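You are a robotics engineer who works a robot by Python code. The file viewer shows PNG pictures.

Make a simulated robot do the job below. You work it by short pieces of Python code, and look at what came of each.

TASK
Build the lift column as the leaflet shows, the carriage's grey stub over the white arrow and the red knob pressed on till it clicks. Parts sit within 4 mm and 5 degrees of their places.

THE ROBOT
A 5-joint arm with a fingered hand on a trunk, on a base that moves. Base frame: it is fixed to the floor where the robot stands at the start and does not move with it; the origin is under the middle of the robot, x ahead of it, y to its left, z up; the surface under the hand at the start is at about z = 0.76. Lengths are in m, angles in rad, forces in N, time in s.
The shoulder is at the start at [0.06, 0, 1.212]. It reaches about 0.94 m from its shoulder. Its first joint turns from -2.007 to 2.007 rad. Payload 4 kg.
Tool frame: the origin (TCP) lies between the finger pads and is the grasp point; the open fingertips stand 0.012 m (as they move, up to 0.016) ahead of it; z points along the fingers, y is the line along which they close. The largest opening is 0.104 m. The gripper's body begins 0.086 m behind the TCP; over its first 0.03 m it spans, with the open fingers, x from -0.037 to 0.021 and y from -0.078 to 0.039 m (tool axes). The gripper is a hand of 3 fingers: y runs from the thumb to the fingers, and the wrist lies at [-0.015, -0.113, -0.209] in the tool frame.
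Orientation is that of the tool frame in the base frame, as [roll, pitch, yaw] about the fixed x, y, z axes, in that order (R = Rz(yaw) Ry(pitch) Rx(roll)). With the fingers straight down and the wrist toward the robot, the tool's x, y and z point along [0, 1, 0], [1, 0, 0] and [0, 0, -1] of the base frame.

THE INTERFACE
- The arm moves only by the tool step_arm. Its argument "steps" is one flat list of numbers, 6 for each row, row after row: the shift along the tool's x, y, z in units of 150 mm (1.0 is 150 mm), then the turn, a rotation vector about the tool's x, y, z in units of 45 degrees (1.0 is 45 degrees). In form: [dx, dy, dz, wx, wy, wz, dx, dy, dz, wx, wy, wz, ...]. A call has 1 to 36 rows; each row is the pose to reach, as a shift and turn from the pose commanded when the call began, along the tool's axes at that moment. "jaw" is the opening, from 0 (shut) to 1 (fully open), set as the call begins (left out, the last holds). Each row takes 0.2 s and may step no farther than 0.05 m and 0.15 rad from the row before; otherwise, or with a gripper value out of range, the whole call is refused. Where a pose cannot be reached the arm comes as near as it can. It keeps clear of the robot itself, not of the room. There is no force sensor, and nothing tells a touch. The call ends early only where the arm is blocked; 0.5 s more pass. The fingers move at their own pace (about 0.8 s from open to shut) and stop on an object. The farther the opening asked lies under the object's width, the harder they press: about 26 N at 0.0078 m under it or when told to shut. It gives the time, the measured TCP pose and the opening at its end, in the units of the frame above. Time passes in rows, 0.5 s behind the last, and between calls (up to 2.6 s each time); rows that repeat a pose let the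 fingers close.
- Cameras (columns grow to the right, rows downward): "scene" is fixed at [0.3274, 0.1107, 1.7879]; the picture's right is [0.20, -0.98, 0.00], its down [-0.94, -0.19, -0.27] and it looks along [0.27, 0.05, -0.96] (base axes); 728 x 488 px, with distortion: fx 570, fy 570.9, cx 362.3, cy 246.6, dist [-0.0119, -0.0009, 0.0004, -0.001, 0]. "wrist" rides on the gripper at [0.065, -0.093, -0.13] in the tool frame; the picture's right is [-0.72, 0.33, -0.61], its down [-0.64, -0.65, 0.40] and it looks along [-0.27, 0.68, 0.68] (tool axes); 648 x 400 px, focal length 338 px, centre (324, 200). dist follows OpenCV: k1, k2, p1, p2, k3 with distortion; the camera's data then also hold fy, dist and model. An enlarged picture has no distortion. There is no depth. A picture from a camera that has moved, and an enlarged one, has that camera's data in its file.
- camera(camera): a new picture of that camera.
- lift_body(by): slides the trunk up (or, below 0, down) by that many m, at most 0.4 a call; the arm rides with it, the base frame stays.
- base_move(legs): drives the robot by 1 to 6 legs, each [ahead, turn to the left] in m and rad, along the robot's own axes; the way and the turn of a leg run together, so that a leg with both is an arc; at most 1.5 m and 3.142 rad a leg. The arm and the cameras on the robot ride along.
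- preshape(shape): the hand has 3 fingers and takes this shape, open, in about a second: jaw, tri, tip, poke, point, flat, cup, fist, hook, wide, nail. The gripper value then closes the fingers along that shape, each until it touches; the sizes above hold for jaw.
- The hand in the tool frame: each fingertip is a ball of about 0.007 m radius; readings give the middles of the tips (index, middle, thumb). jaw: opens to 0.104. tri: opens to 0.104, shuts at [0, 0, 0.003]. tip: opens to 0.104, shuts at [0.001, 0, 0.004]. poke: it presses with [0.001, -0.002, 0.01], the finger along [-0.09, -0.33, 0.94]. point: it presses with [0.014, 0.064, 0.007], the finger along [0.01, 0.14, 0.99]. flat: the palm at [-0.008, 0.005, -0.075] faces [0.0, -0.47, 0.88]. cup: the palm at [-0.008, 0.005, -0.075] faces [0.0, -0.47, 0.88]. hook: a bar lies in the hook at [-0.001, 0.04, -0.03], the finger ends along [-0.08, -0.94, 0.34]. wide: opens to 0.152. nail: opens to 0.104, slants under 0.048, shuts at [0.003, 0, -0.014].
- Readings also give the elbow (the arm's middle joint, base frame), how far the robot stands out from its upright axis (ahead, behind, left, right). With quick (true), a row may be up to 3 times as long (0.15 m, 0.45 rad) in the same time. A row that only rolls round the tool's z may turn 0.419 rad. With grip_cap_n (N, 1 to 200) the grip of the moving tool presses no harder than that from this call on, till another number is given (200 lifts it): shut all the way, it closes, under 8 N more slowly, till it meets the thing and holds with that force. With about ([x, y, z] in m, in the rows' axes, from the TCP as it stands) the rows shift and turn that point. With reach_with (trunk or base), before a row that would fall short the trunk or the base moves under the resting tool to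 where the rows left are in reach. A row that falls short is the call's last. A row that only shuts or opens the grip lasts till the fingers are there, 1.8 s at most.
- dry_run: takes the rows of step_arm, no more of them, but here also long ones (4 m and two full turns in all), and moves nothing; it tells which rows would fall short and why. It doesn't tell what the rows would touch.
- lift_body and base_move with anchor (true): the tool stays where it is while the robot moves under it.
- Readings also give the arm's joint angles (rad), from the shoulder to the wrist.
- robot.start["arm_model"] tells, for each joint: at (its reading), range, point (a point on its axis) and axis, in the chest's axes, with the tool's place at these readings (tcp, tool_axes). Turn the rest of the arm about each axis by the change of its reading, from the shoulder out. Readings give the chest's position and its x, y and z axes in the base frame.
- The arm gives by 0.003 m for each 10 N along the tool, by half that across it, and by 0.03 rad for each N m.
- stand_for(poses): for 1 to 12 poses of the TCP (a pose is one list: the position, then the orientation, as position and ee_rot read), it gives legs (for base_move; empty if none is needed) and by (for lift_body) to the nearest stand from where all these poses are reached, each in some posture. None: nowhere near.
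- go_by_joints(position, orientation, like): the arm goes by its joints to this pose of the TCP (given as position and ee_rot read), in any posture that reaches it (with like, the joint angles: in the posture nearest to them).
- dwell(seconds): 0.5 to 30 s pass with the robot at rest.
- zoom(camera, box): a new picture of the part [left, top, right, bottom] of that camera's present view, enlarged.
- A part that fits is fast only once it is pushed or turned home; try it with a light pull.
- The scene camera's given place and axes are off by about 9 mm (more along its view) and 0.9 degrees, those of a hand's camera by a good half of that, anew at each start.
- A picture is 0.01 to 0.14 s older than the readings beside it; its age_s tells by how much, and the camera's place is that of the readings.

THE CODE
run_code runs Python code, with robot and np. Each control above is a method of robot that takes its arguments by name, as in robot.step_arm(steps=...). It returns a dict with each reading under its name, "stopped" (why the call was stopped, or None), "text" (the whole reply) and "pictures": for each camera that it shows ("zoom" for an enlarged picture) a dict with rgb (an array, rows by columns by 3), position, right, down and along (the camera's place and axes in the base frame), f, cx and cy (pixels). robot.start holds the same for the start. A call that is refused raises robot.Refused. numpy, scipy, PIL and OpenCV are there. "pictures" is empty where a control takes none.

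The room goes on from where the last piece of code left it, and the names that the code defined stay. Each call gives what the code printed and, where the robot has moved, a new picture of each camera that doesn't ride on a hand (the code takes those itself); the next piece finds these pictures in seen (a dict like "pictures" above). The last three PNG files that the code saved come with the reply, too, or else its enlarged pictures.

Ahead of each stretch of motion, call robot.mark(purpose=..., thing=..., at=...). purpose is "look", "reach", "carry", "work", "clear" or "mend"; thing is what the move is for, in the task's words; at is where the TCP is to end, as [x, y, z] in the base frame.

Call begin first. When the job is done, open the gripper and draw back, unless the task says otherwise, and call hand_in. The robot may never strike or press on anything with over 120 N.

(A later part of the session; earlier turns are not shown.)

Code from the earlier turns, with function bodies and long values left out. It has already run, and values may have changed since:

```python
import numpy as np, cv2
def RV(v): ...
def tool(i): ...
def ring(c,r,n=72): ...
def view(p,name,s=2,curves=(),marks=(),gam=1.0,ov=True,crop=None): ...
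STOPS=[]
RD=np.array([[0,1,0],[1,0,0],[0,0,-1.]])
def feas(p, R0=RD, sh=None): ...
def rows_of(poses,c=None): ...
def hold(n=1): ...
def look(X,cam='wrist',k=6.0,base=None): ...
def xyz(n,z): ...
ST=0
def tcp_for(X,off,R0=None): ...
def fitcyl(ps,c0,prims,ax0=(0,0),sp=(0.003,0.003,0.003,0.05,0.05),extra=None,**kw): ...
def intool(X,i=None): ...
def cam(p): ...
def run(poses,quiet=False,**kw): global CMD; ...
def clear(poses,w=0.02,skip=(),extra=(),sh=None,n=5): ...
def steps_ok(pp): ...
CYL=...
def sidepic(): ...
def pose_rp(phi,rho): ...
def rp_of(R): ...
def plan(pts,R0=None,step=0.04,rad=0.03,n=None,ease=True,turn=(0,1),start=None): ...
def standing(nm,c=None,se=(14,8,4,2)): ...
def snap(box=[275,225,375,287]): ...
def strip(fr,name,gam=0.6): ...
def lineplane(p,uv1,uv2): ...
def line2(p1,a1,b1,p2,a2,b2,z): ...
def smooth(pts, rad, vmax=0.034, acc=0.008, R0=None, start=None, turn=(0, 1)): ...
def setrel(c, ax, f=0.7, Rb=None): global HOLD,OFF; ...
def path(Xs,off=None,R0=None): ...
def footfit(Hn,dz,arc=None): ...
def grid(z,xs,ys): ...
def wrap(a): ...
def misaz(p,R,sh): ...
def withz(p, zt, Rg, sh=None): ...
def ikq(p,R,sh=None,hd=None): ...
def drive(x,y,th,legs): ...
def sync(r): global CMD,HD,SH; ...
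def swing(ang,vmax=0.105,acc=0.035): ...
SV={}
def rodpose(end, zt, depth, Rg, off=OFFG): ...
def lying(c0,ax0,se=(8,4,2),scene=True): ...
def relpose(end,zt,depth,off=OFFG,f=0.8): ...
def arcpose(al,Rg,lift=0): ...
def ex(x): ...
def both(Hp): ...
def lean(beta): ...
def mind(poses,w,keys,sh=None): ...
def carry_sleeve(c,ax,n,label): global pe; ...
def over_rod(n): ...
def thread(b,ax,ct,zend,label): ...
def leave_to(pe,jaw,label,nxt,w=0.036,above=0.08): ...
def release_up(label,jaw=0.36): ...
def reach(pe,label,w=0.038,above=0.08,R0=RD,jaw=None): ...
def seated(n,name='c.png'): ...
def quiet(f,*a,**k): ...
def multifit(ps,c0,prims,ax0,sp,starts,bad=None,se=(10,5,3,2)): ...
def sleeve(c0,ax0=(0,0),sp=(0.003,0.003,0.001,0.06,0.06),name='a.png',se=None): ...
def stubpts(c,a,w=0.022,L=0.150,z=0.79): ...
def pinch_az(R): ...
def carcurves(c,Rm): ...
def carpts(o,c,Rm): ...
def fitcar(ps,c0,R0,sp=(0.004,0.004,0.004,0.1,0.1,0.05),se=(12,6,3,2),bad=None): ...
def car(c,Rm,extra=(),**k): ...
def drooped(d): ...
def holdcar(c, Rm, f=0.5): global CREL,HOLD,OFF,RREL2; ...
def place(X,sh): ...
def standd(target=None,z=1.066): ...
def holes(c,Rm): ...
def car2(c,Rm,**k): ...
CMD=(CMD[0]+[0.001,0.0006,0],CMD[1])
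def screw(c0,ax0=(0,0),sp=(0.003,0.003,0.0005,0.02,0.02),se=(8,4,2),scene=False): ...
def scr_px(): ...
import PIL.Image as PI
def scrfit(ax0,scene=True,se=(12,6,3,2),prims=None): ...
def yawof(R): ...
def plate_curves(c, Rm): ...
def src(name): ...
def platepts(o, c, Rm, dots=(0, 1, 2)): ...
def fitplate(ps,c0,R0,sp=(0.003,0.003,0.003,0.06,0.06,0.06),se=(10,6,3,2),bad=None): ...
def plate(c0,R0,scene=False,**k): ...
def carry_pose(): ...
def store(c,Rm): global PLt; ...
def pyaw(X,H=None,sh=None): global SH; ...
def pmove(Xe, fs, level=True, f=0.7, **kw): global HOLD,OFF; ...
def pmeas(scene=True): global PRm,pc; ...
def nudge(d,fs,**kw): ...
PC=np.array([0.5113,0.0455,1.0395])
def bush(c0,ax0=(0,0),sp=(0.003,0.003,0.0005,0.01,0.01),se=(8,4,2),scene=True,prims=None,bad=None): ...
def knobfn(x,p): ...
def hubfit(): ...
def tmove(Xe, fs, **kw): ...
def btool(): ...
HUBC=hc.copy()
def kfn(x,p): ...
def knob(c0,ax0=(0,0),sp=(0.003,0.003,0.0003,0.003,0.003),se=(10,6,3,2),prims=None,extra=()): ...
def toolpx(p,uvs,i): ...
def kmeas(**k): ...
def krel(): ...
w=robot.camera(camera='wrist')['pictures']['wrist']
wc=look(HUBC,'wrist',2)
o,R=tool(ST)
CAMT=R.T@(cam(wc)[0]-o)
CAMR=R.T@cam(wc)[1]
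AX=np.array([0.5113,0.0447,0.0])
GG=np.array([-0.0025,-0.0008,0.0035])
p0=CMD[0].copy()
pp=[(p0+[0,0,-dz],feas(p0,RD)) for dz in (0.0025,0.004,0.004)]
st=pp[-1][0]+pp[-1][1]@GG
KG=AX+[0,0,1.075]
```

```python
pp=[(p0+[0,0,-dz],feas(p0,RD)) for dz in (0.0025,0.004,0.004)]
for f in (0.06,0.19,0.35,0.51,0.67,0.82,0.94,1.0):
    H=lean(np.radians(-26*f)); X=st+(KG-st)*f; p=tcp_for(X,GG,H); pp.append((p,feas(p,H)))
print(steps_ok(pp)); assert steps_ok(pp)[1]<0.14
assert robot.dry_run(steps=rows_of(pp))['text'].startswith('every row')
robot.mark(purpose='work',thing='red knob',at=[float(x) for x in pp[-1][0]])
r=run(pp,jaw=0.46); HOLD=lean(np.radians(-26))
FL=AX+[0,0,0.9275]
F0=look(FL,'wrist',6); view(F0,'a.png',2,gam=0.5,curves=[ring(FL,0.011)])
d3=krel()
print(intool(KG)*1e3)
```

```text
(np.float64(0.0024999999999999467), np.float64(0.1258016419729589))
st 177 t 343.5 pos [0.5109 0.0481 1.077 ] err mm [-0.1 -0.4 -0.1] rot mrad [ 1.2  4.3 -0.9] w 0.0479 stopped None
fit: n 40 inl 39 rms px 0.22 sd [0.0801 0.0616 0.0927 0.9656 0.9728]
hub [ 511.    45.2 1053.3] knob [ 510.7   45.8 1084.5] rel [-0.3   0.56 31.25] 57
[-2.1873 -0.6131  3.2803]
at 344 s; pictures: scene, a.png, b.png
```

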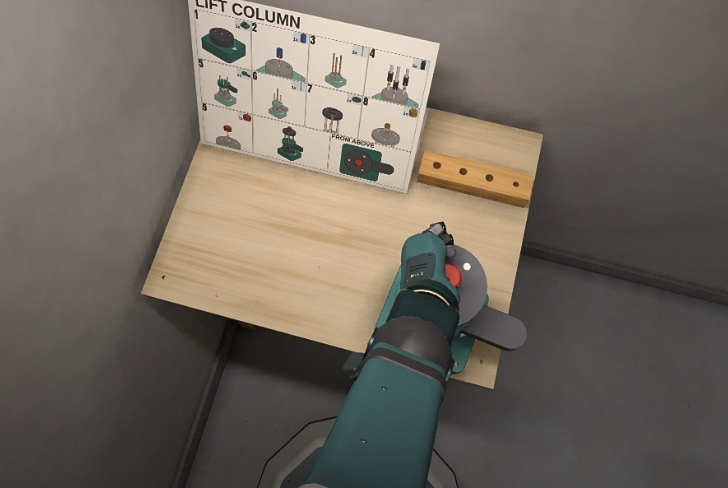

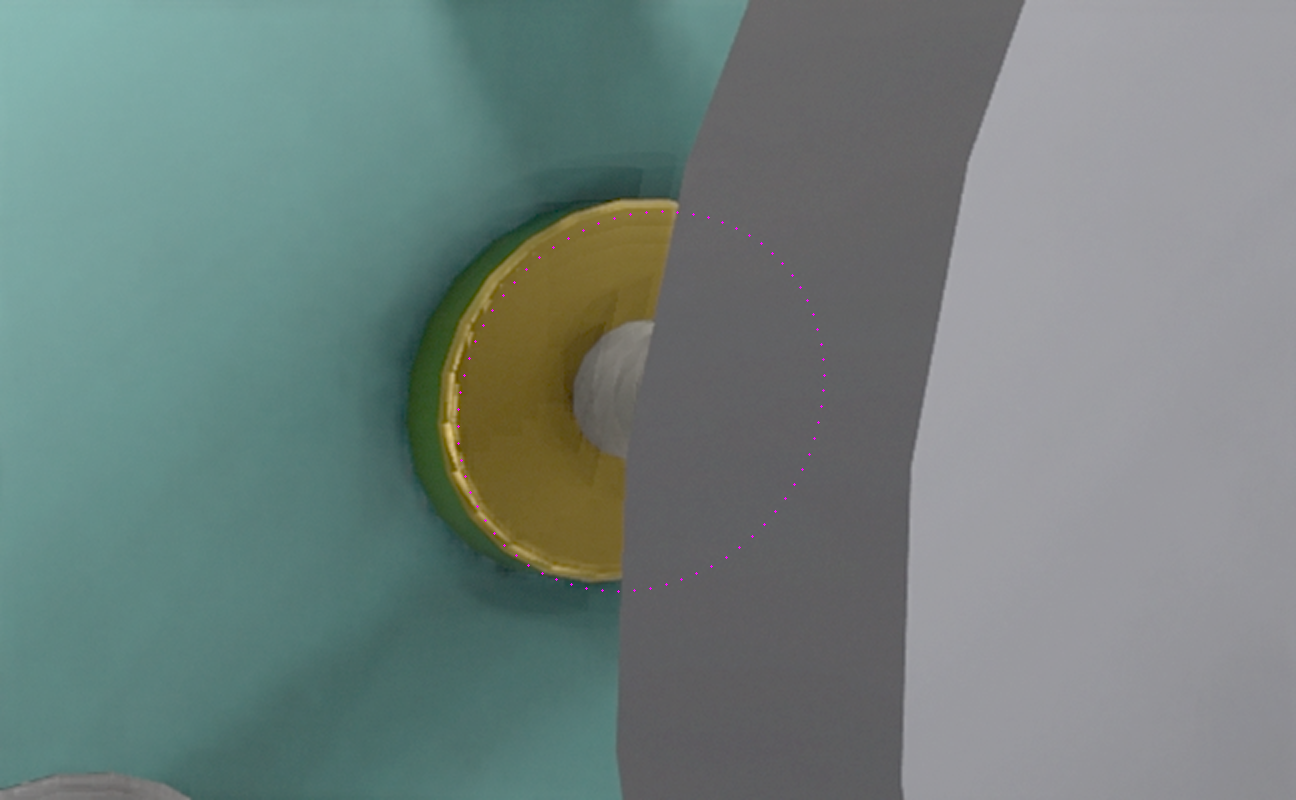

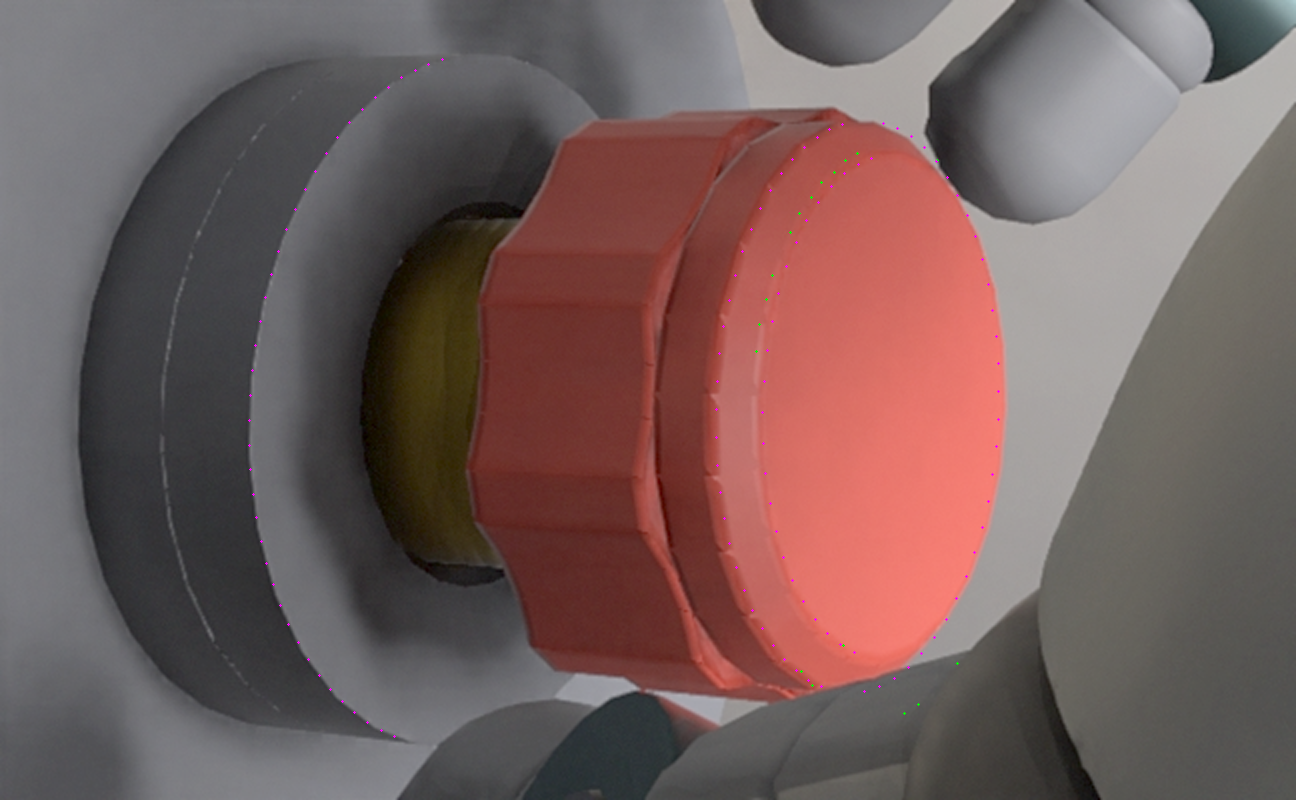

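```python
def flange(name):
    w=look(FL+[-0.012,0.0,0],'wrist',3.2)
    ref={}
    for n in 'AC':
        X=xyz('H'+n,0)+[0,0,0.9245]
        c_,_,cvr=quiet(fitcyl,[w],X,[('near',0,0.0102,24)],sp=(0.003,0.003,0.0001,0.001,0.001),searches=(10,6,3,2)); ref[n]=(c_,cvr[0])
    mid=(ref['A'][0]-xyz('HA',0)+ref['C'][0]-xyz('HC',0))/2
    best=None
    for dz in (0,0.0015,0.003,0.0045):
        f_,_,cvf=quiet(fitcyl,[w],np.r_[xyz('D',0)[:2]+mid[:2],0.9275+dz],[('near',0,0.0108,24),('near',-0.0033,0.011,24)],sp=(0.0002,0.0002,0.004,0.001,0.001),searches=(6,3,2)); n_=len(w['ov'][0])
        if best is None or n_>best[0]: best=(n_,f_,cvf[0])
    print('ring offset',np.round(mid*1e3,1),'flange top',np.round(best[1]*1e3,2),best[0])
    view(w,name,2,gam=0.5,curves=[best[2],ref['A'][1],ref['C'][1]]); return w
r=run(hold(3),jaw=0,grip_cap_n=10); print(np.array(r['fingertips'])*1e3,r['width'])
G0=flange('a.png'); d4=krel()
r=nudge([0,0,0.0035],(0.5,1.0,1.0))
G1=flange('c.png'); d5=krel()
```

```text
st 178 t 345.2 pos [0.511  0.0482 1.0771] err mm [ 0.1 -0.3  0. ] rot mrad [ 2.8  3.3 -2.4] w 0.0269 stopped None
[[  7.   20.    5.5]
 [-11.   20.2   4.4]
 [  0.6 -25.5   3.5]] 0.0269
ring offset [ -0.5   1.6 924.5] flange top [510.29  45.93 928.29] 43
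fit: n 40 inl 36 rms px 0.28 sd [0.0827 0.0607 0.0931 0.9705 0.9767]
hub [ 510.8   45.1 1053.3] knob [ 510.2   45.  1084. ] rel [-0.66 -0.14 30.71] 43
st 179 t 345.9 pos [0.5111 0.0486 1.0806] err mm [0.2 0.  0.1] rot mrad [ 2.6  3.6 -1.3] w 0.027 stopped None
[[  7.   19.4   3.6]
 [-11.   20.2   4.4]
 [  0.6 -25.5   3.5]] 0.027
ring offset [ -0.1   1.3 924.5] flange top [510.68  45.69 930.94] 31
fit: n 40 inl 37 rms px 0.30 sd [0.0806 0.0587 0.093  0.9727 0.9717]
hub [ 511.4   44.8 1053.4] knob [ 511.5   44.7 1086.5] rel [ 0.09 -0.08 33.15] 41
at 346 s; pictures: scene, a.png, c.png, b.png
```

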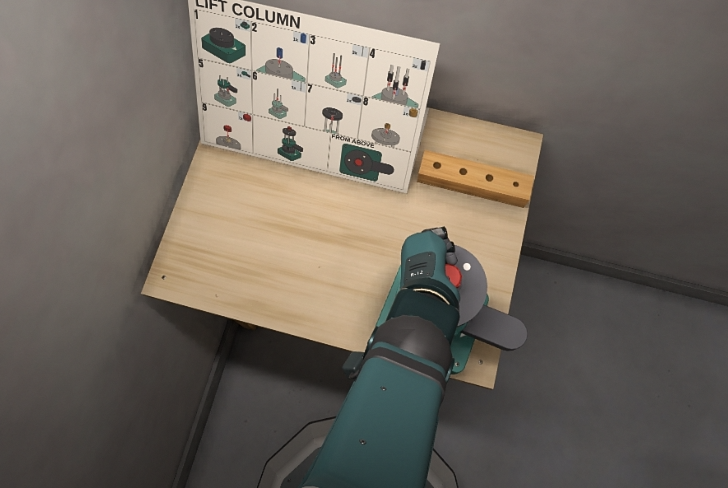

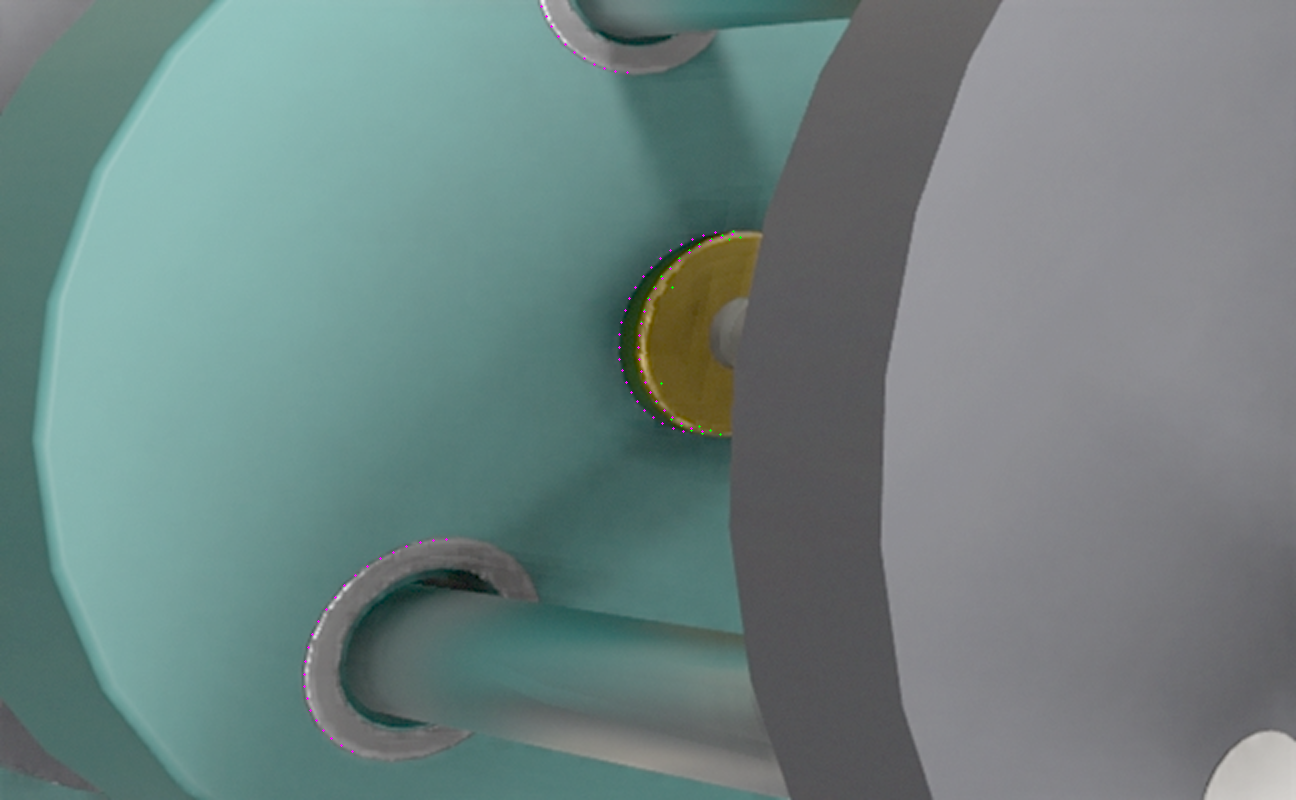

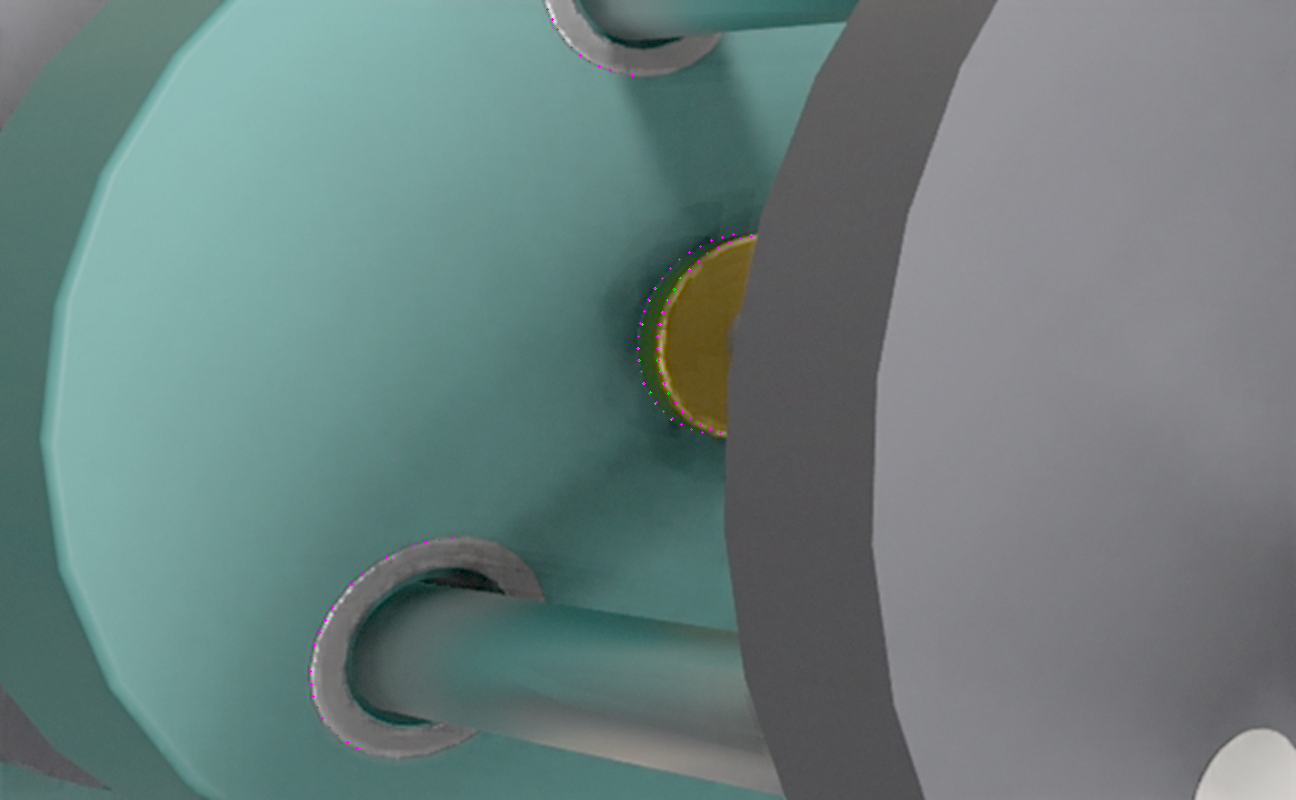

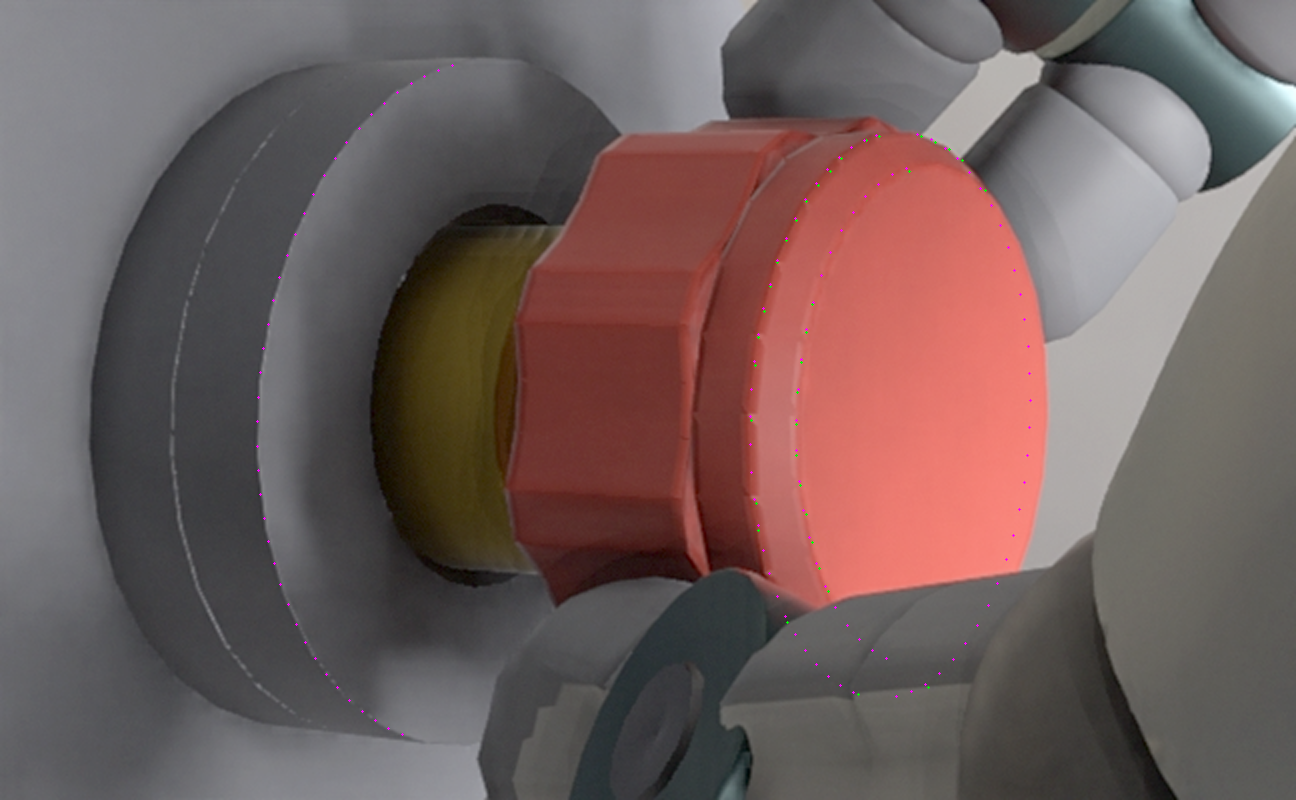

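```python
r=run(hold(8),grip_cap_n=3); print(np.array(r['fingertips'])*1e3,r['width'])
G2=flange('a.png'); d6=krel()
z=robot.zoom(camera='scene',box=[262,118,322,158])['pictures']['zoom']; SV['leaf_final']=z
PI.fromarray(z['rgb']).resize((z['rgb'].shape[1]*2,z['rgb'].shape[0]*2),PI.BICUBIC).save('c.png')
```

```text
st 180 t 347.6 pos [0.5111 0.0482 1.0805] err mm [ 0.2 -0.4 -0. ] rot mrad [ 2.3  4.3 -1.9] w 0.0278 stopped None
[[  5.9  20.    4.4]
 [-11.   20.2   4.4]
 [  0.7 -26.    2.7]] 0.0278
ring offset [ -0.2   1.1 924.5] flange top [510.69  45.55 930.54] 33
fit: n 40 inl 40 rms px 0.34 sd [0.0789 0.0587 0.0923 0.9702 0.9711]
hub [ 511.3   44.5 1053.4] knob [ 510.1   44.5 1087.7] rel [-1.17  0.   34.34] 52
at 348 s; pictures: scene, a.png, b.png, c.png
```

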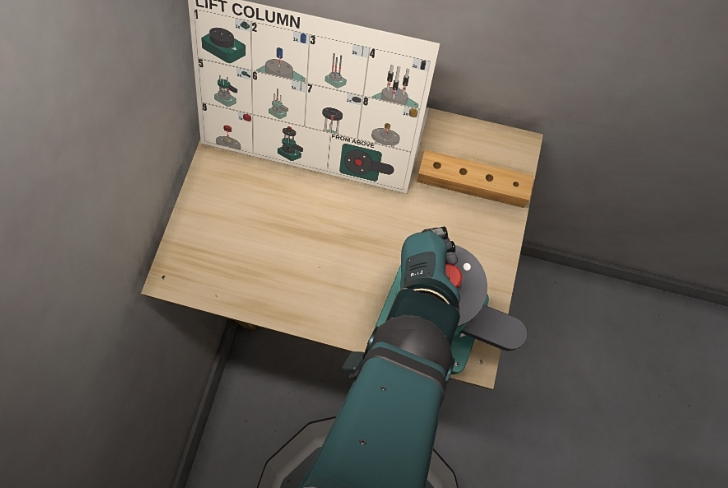

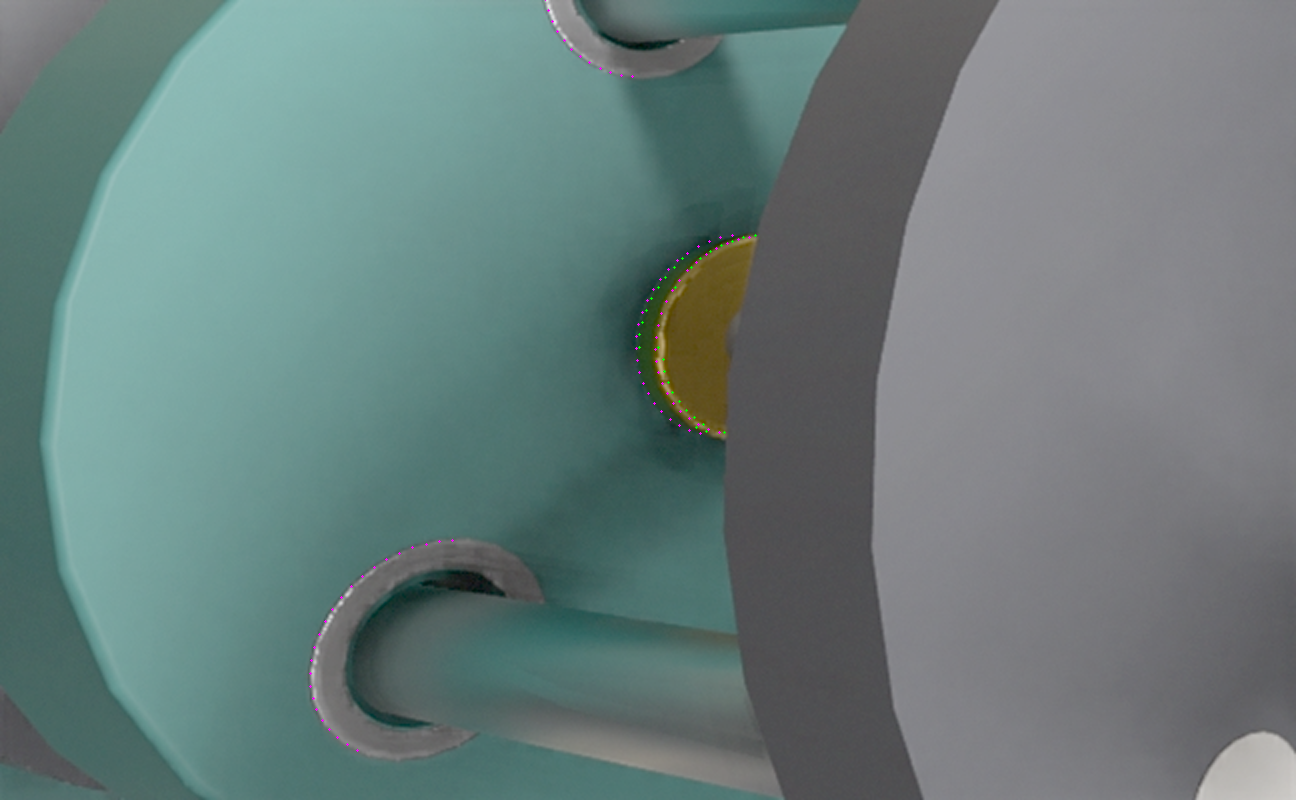

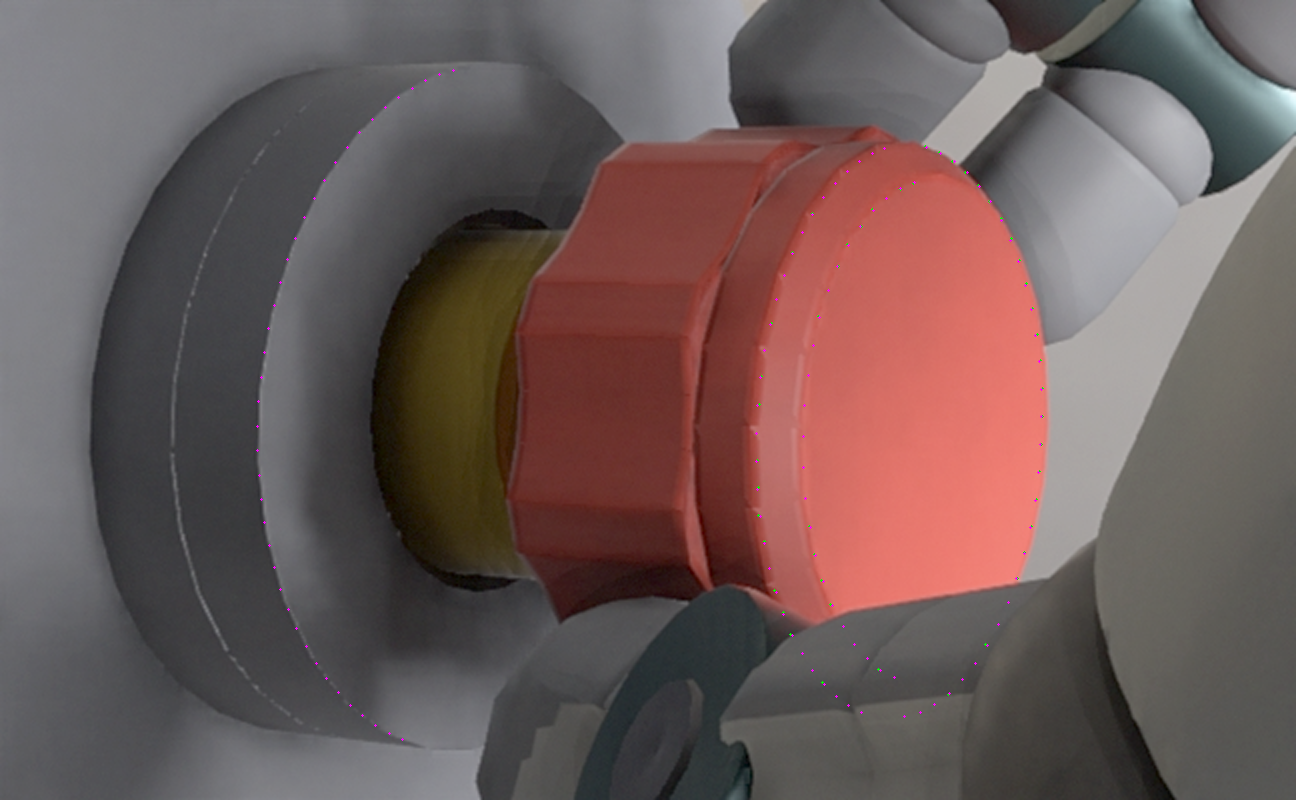

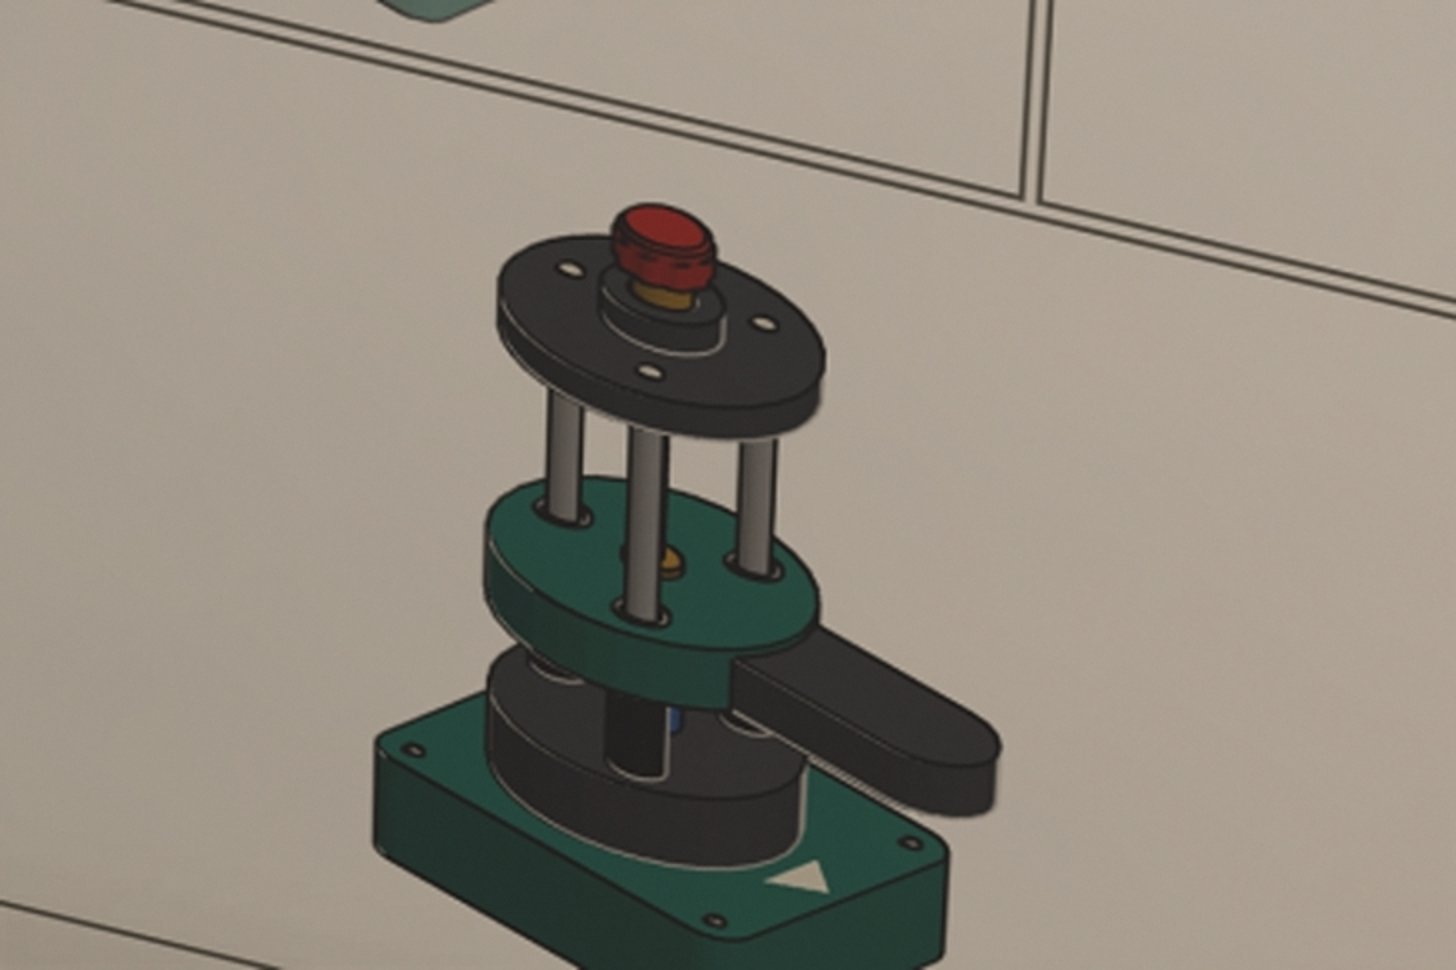

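```python
robot.mark(purpose='work',thing='red knob',at=[float(x) for x in CMD[0]+[0,0,-0.0045]])
r=nudge([0,0,-0.0048],(0.55,1.0))
G3=flange('a.png')
p0=CMD[0].copy(); zt=CMD[1][:,2]
pe=np.array([0.53,0.19,1.16])
pp=hold(2)+smooth([p0-zt*0.05,pe],[0.03],vmax=0.035,acc=0.009,R0=RD,turn=(0.2,1))
print(len(pp),steps_ok(pp)); clear(pp[2:],0.054,n=5)
print(robot.dry_run(steps=rows_of(pp))['text'])
```

```text
st 181 t 348.3 pos [0.5111 0.0485 1.0766] err mm [ 0.2 -0.   0.8] rot mrad [ 3.2  2.  -1.7] w 0.0276 stopped None
[[  5.9  20.    4.4]
 [-11.   20.2   4.4]
 [ -1.  -25.6   3. ]] 0.0276
ring offset [ -0.4   1.1 924.5] flange top [510.34  45.5  927.72] 39
14 (np.float64(0.021106869300672404), np.float64(0.08463123388440429))
clear [(('thumb', 'knob'), 7, 0), (('fing', 'knob'), 9, 0), (('fing', 'hub'), 16, 0), (('thumb', 'hub'), 18, 0), (('fing', 'bush'), 18, 0)]
every row is in reach
fingertips at the last pose, as now bent (base frame): [[0.55, 0.196, 1.156], [0.551, 0.179, 1.156], [0.504, 0.188, 1.157]]
at 348 s; pictures: scene, a.png
```

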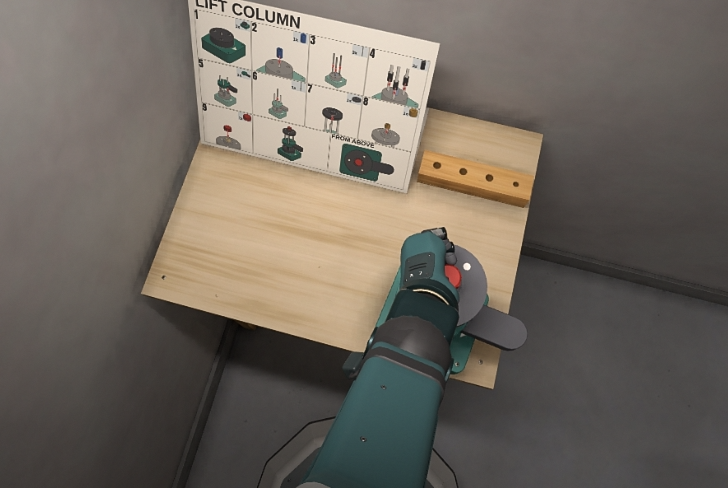

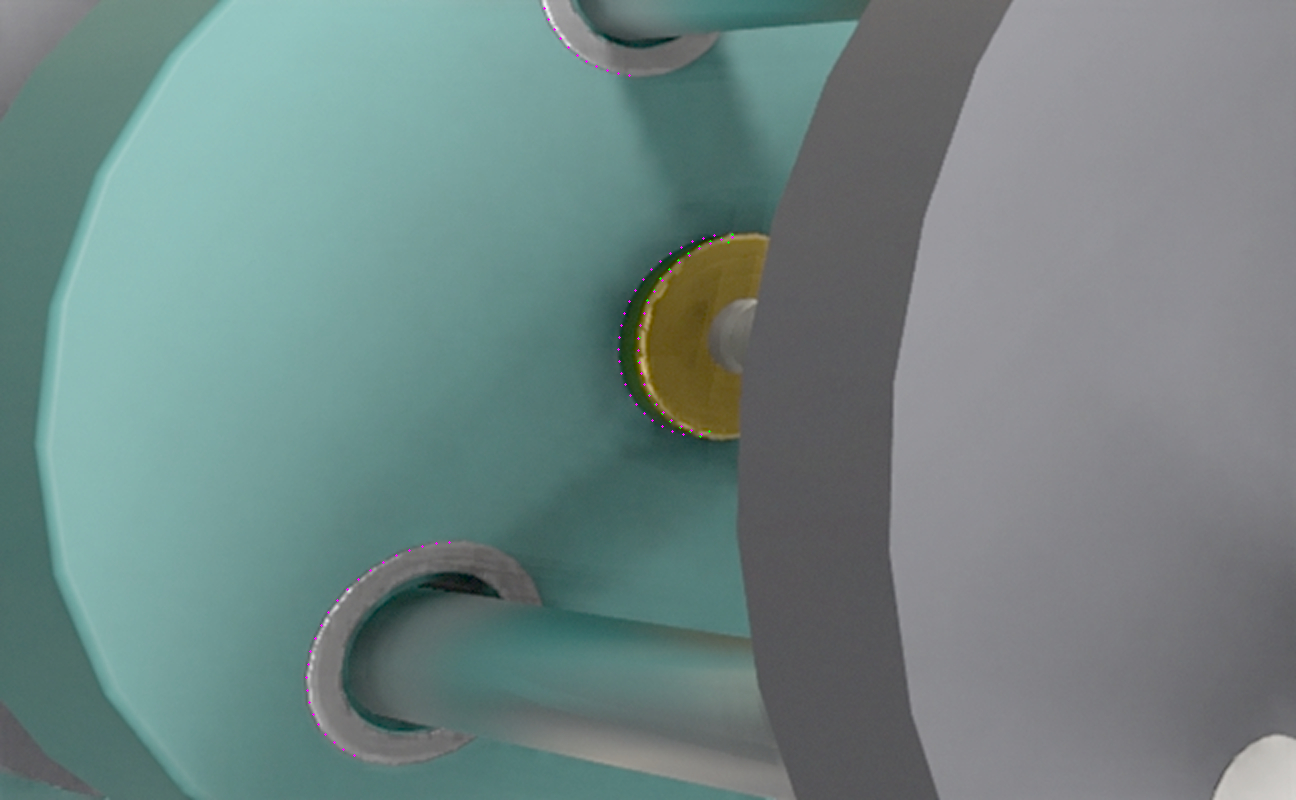

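```python
for pe_ in ([0.50,0.20,1.12],[0.47,0.2,1.10],[0.52,0.22,1.10],[0.50,0.24,1.08]):
  for b in (-26,-35):
    pe_=np.array(pe_); Rr=feas(pe_,lean(np.radians(b))); C=pe_+Rr@CAMT; out=[]
    for z_ in (0.80,0.87,0.93,1.085):
        d=(Rr@CAMR).T@(AX+[0,0,z_]-C); out.append((round(324+338*d[0]/d[2]),round(200+338*d[1]/d[2])))
    print(pe_,b,np.round(C,2),out,np.round(ikq(pe_,Rr)[:4],2))
```

```text
[0.5  0.2  1.12] -26 [0.36 0.24 1.21] [(57, 416), (96, 434), (136, 454), (297, 532)] [ 1.31 -0.01  2.41 -0.03]
[0.5  0.2  1.12] -35 [0.35 0.23 1.19] [(-27, 403), (18, 428), (64, 454), (241, 553)] [ 1.3  -0.02  2.48 -0.17]
[0.47 0.2  1.1 ] -26 [0.33 0.23 1.19] [(99, 404), (140, 420), (183, 437), (350, 503)] [ 1.31 -0.04  2.52 -0.11]
[0.47 0.2  1.1 ] -35 [0.32 0.22 1.17] [(26, 395), (72, 417), (121, 441), (299, 527)] [ 1.29 -0.04  2.59 -0.26]
[0.52 0.22 1.1 ] -26 [0.38 0.25 1.19] [(35, 461), (76, 488), (119, 517), (305, 641)] [ 1.28  0.1   2.36 -0.08]
[0.52 0.22 1.1 ] -35 [0.37 0.24 1.17] [(-63, 452), (-17, 487), (33, 524), (238, 675)] [ 1.26  0.09  2.43 -0.23]
[0.5  0.24 1.08] -26 [0.36 0.26 1.17] [(61, 484), (105, 513), (152, 545), (355, 684)] [ 1.23  0.11  2.42 -0.16]
[0.5  0.24 1.08] -35 [0.35 0.25 1.15] [(-38, 482), (12, 520), (65, 561), (285, 729)] [ 1.21  0.11  2.49 -0.32]
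at 348 s; pictures: none, as the robot has not moved
```

```python
p1=p0-zt*0.075
Rr=feas(p1,HOLD); C=p1+Rr@CAMT; print(p1,np.round(ikq(p1,Rr)[:4],2))
for z_ in (0.80,0.87,0.93,1.085):
    d=(Rr@CAMR).T@(AX+[0,0,z_]-C); print(round(324+338*d[0]/d[2]),round(200+338*d[1]/d[2]))
pp=hold(2)+smooth([p1],[],vmax=0.03,acc=0.009)
print(len(pp),steps_ok(pp)); clear(pp[2:],0.054,n=4)
assert robot.dry_run(steps=rows_of(pp))['text'].startswith('every row')
robot.mark(purpose='clear',thing='red knob',at=[0.53,0.21,1.17])
r=run(pp,jaw=0.6,grip_cap_n=200)
w=robot.camera(camera='wrist')['pictures']['wrist']
PI.fromarray((255*(w['rgb']/255.)**0.6).astype('uint8')).resize((1296,800),PI.BICUBIC).save('a.png')
d7=krel()
w=look(AX+[0,0,0.89],'wrist',3); view(w,'c.png',2,gam=0.5)
```

```text
[0.5009 0.0799 1.1432] [ 1.59 -0.05  2.36  0.05]
43 287
77 291
114 295
254 310
8 (np.float64(0.02109375000000013), np.float64(0.017847397373198754))
clear [(('thumb', 'knob'), 8, 0), (('fing', 'knob'), 9, 0), (('fing', 'hub'), 17, 0), (('fing', 'bush'), 19, 0)]
st 182 t 351.1 pos [0.4997 0.0802 1.1443] err mm [-1.2  0.3  1.1] rot mrad [ 0.9 -0.6  0.5] w 0.0631 stopped None
fit: n 40 inl 40 rms px 0.21 sd [0.0658 0.0548 0.0973 0.9852 0.9857]
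hub [ 511.    45.1 1053.3] knob [ 511.2   45.2 1083.8] rel [ 0.17  0.08 30.53] 72
at 351 s; pictures: scene, a.png, b.png, c.png
```

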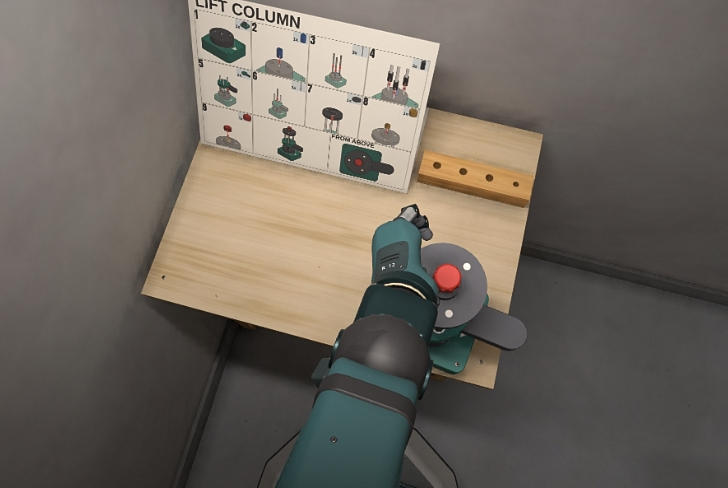

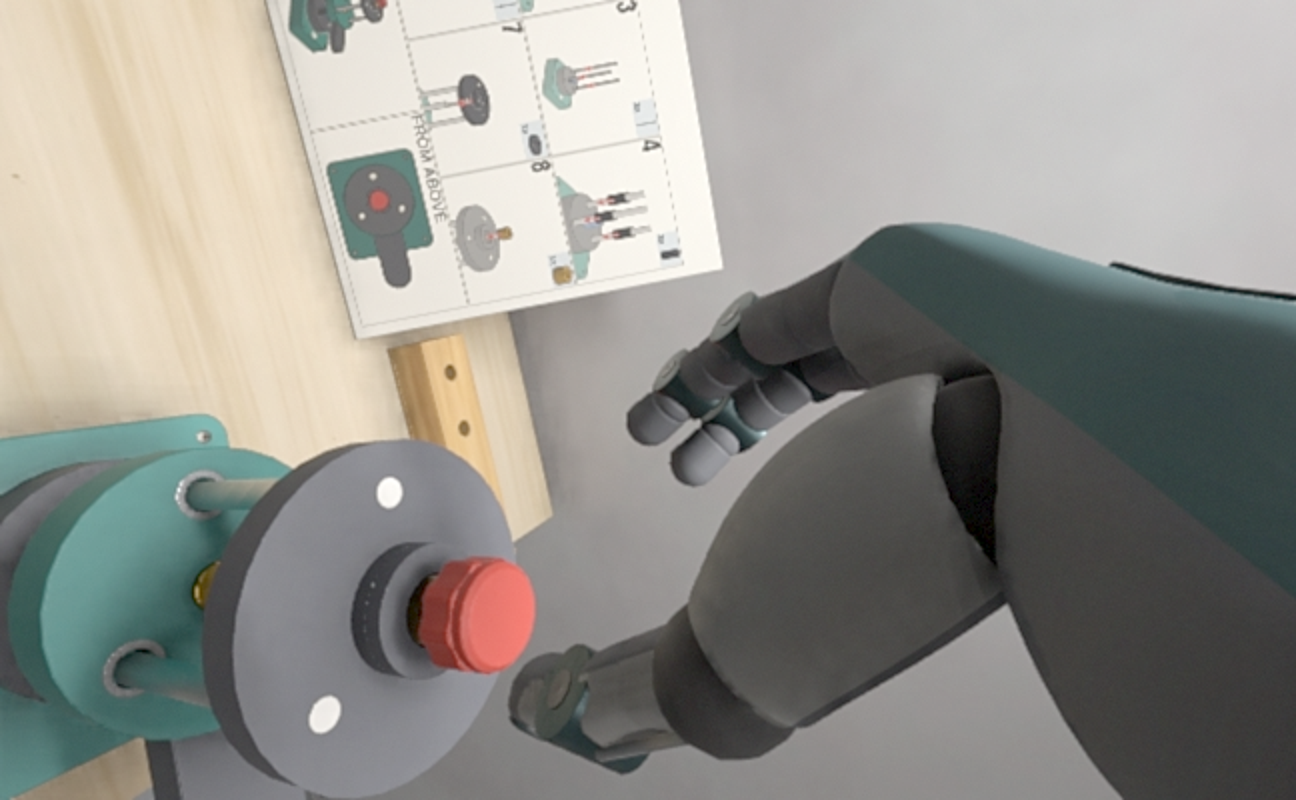

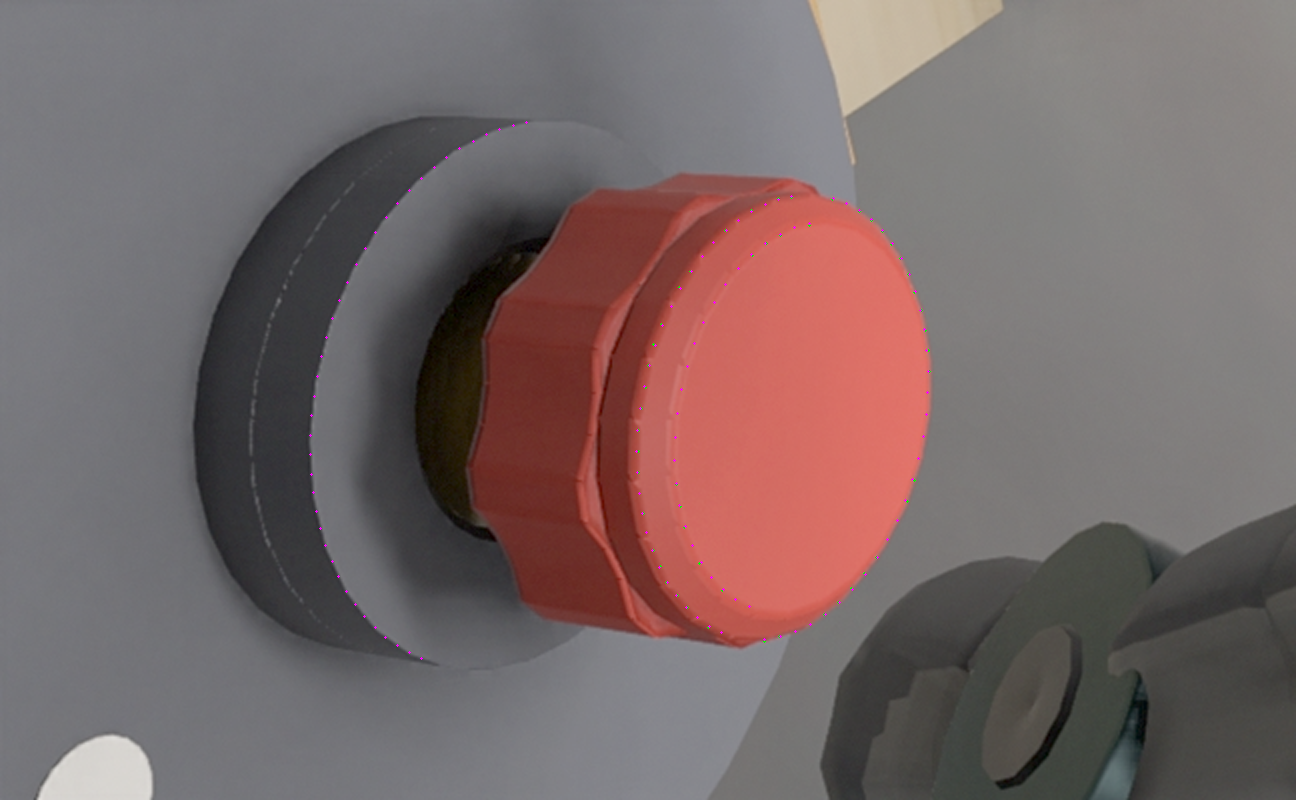

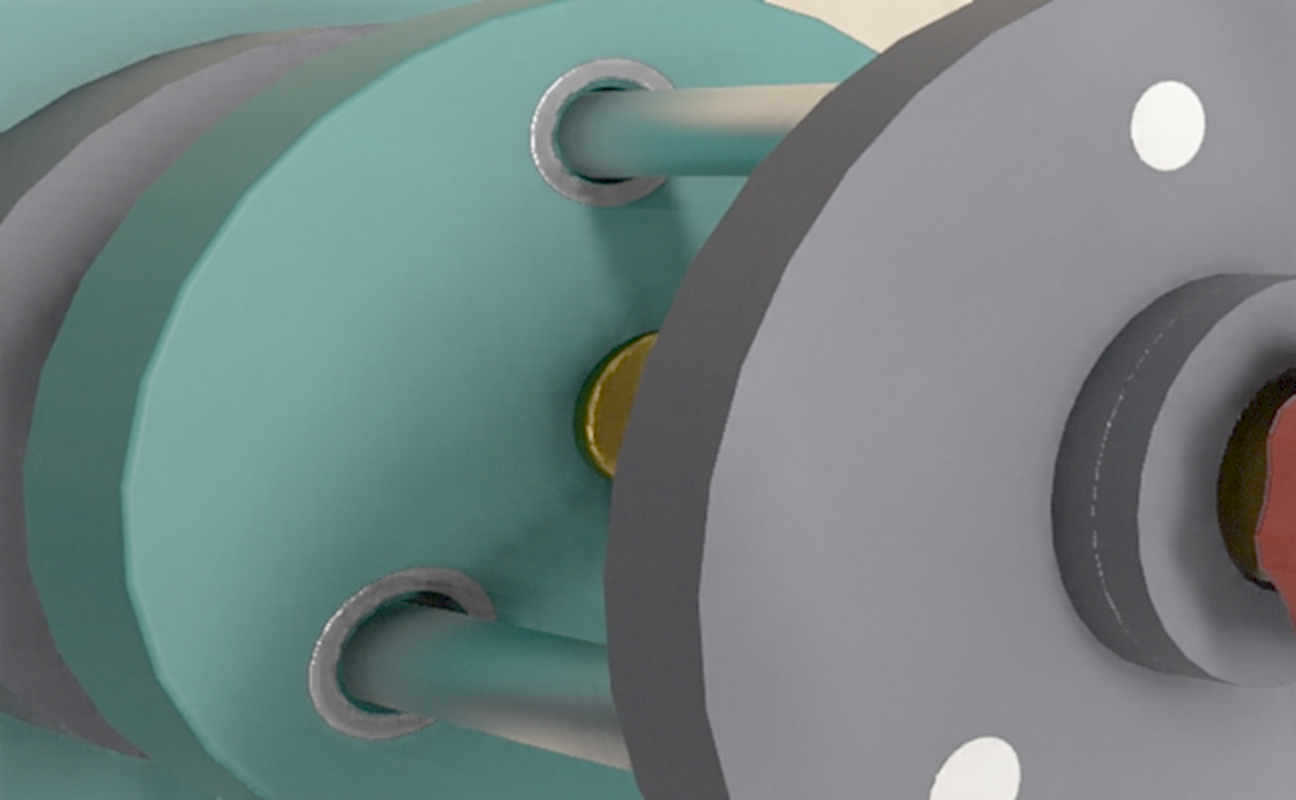

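```python
pe=np.array([0.52,0.23,1.17])
pp=smooth([pe],[],vmax=0.035,acc=0.01,R0=RD)
print(len(pp),steps_ok(pp)); clear(pp,0.064,n=4)
assert robot.dry_run(steps=rows_of(pp))['text'].startswith('every row')
robot.mark(purpose='clear',thing='red knob',at=[float(x) for x in pe])
r=run(pp); HOLD=RD
s=look(np.array([0.505,0.015,0.95]),'scene',3.6)
c_,Rm_=fitplate([look(PC,'scene',6)],PC,RV([0,0,np.radians(76.5)]),sp=(0.003,0.003,0.0003,0.01,0.01,0.06))
view(s,'a.png',2,gam=0.8,ov=False)
for i in range(0,4):
    q=STOPS[i]; print(i,q['r'].get('clock'),np.round(q['p'],3), None if q['pic'] is None else (type(q['pic']), list(q['pic'].keys())[:6] if isinstance(q['pic'],dict) else ''))
s0=robot.start['pictures']['scene']['rgb']; s1=robot.camera(camera='scene')['pictures']['scene']['rgb']
PI.fromarray(np.vstack([s0,s1])).save('b.png')
```

```text
10 (np.float64(0.02279600148145556), np.float64(0.07761096022864805))
clear [(('thumb', 'knob'), 58, 0), (('fing', 'knob'), 61, 0), (('thumb', 'screw'), 71, 0), (('fing', 'screw'), 74, 0)]
st 183 t 353.5 pos [0.5217 0.2297 1.1711] err mm [ 1.7 -0.3  1.1] rot mrad [ 2.  -1.1 -3. ] w 0.0631 stopped None
fit: n 145 inl 137 rms px 0.31 sd [0.0497 0.0243 0.1926 2.2362 2.015  0.5798]
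plate [ 511.    44.4 1039.5] yaw 77.26 tilt deg [0.23 0.09] tool [-182.9  -33.1  131.2]
0 0.0 [0.462 0.304 1.02 ] (<class 'dict'>, ['position', 'right', 'down', 'along'])
1 2.5 [0.662 0.174 0.845] (<class 'dict'>, ['position', 'right', 'down', 'along'])
2 4.1 [0.665 0.175 0.784] (<class 'dict'>, ['position', 'right', 'down', 'along'])
Traceback (most recent call last):
  File "code230", line 12, in <module>
    q=STOPS[i]; print(i,q['r'].get('clock'),np.round(q['p'],3), None if q['pic'] is None else (type(q['pic']), list(q['pic'].keys())[:6] if isinstance(q['pic'],dict) else ''))
                                                                        ~^^^^^^^
KeyError: 'pic'
at 354 s; pictures: scene, a.png
```

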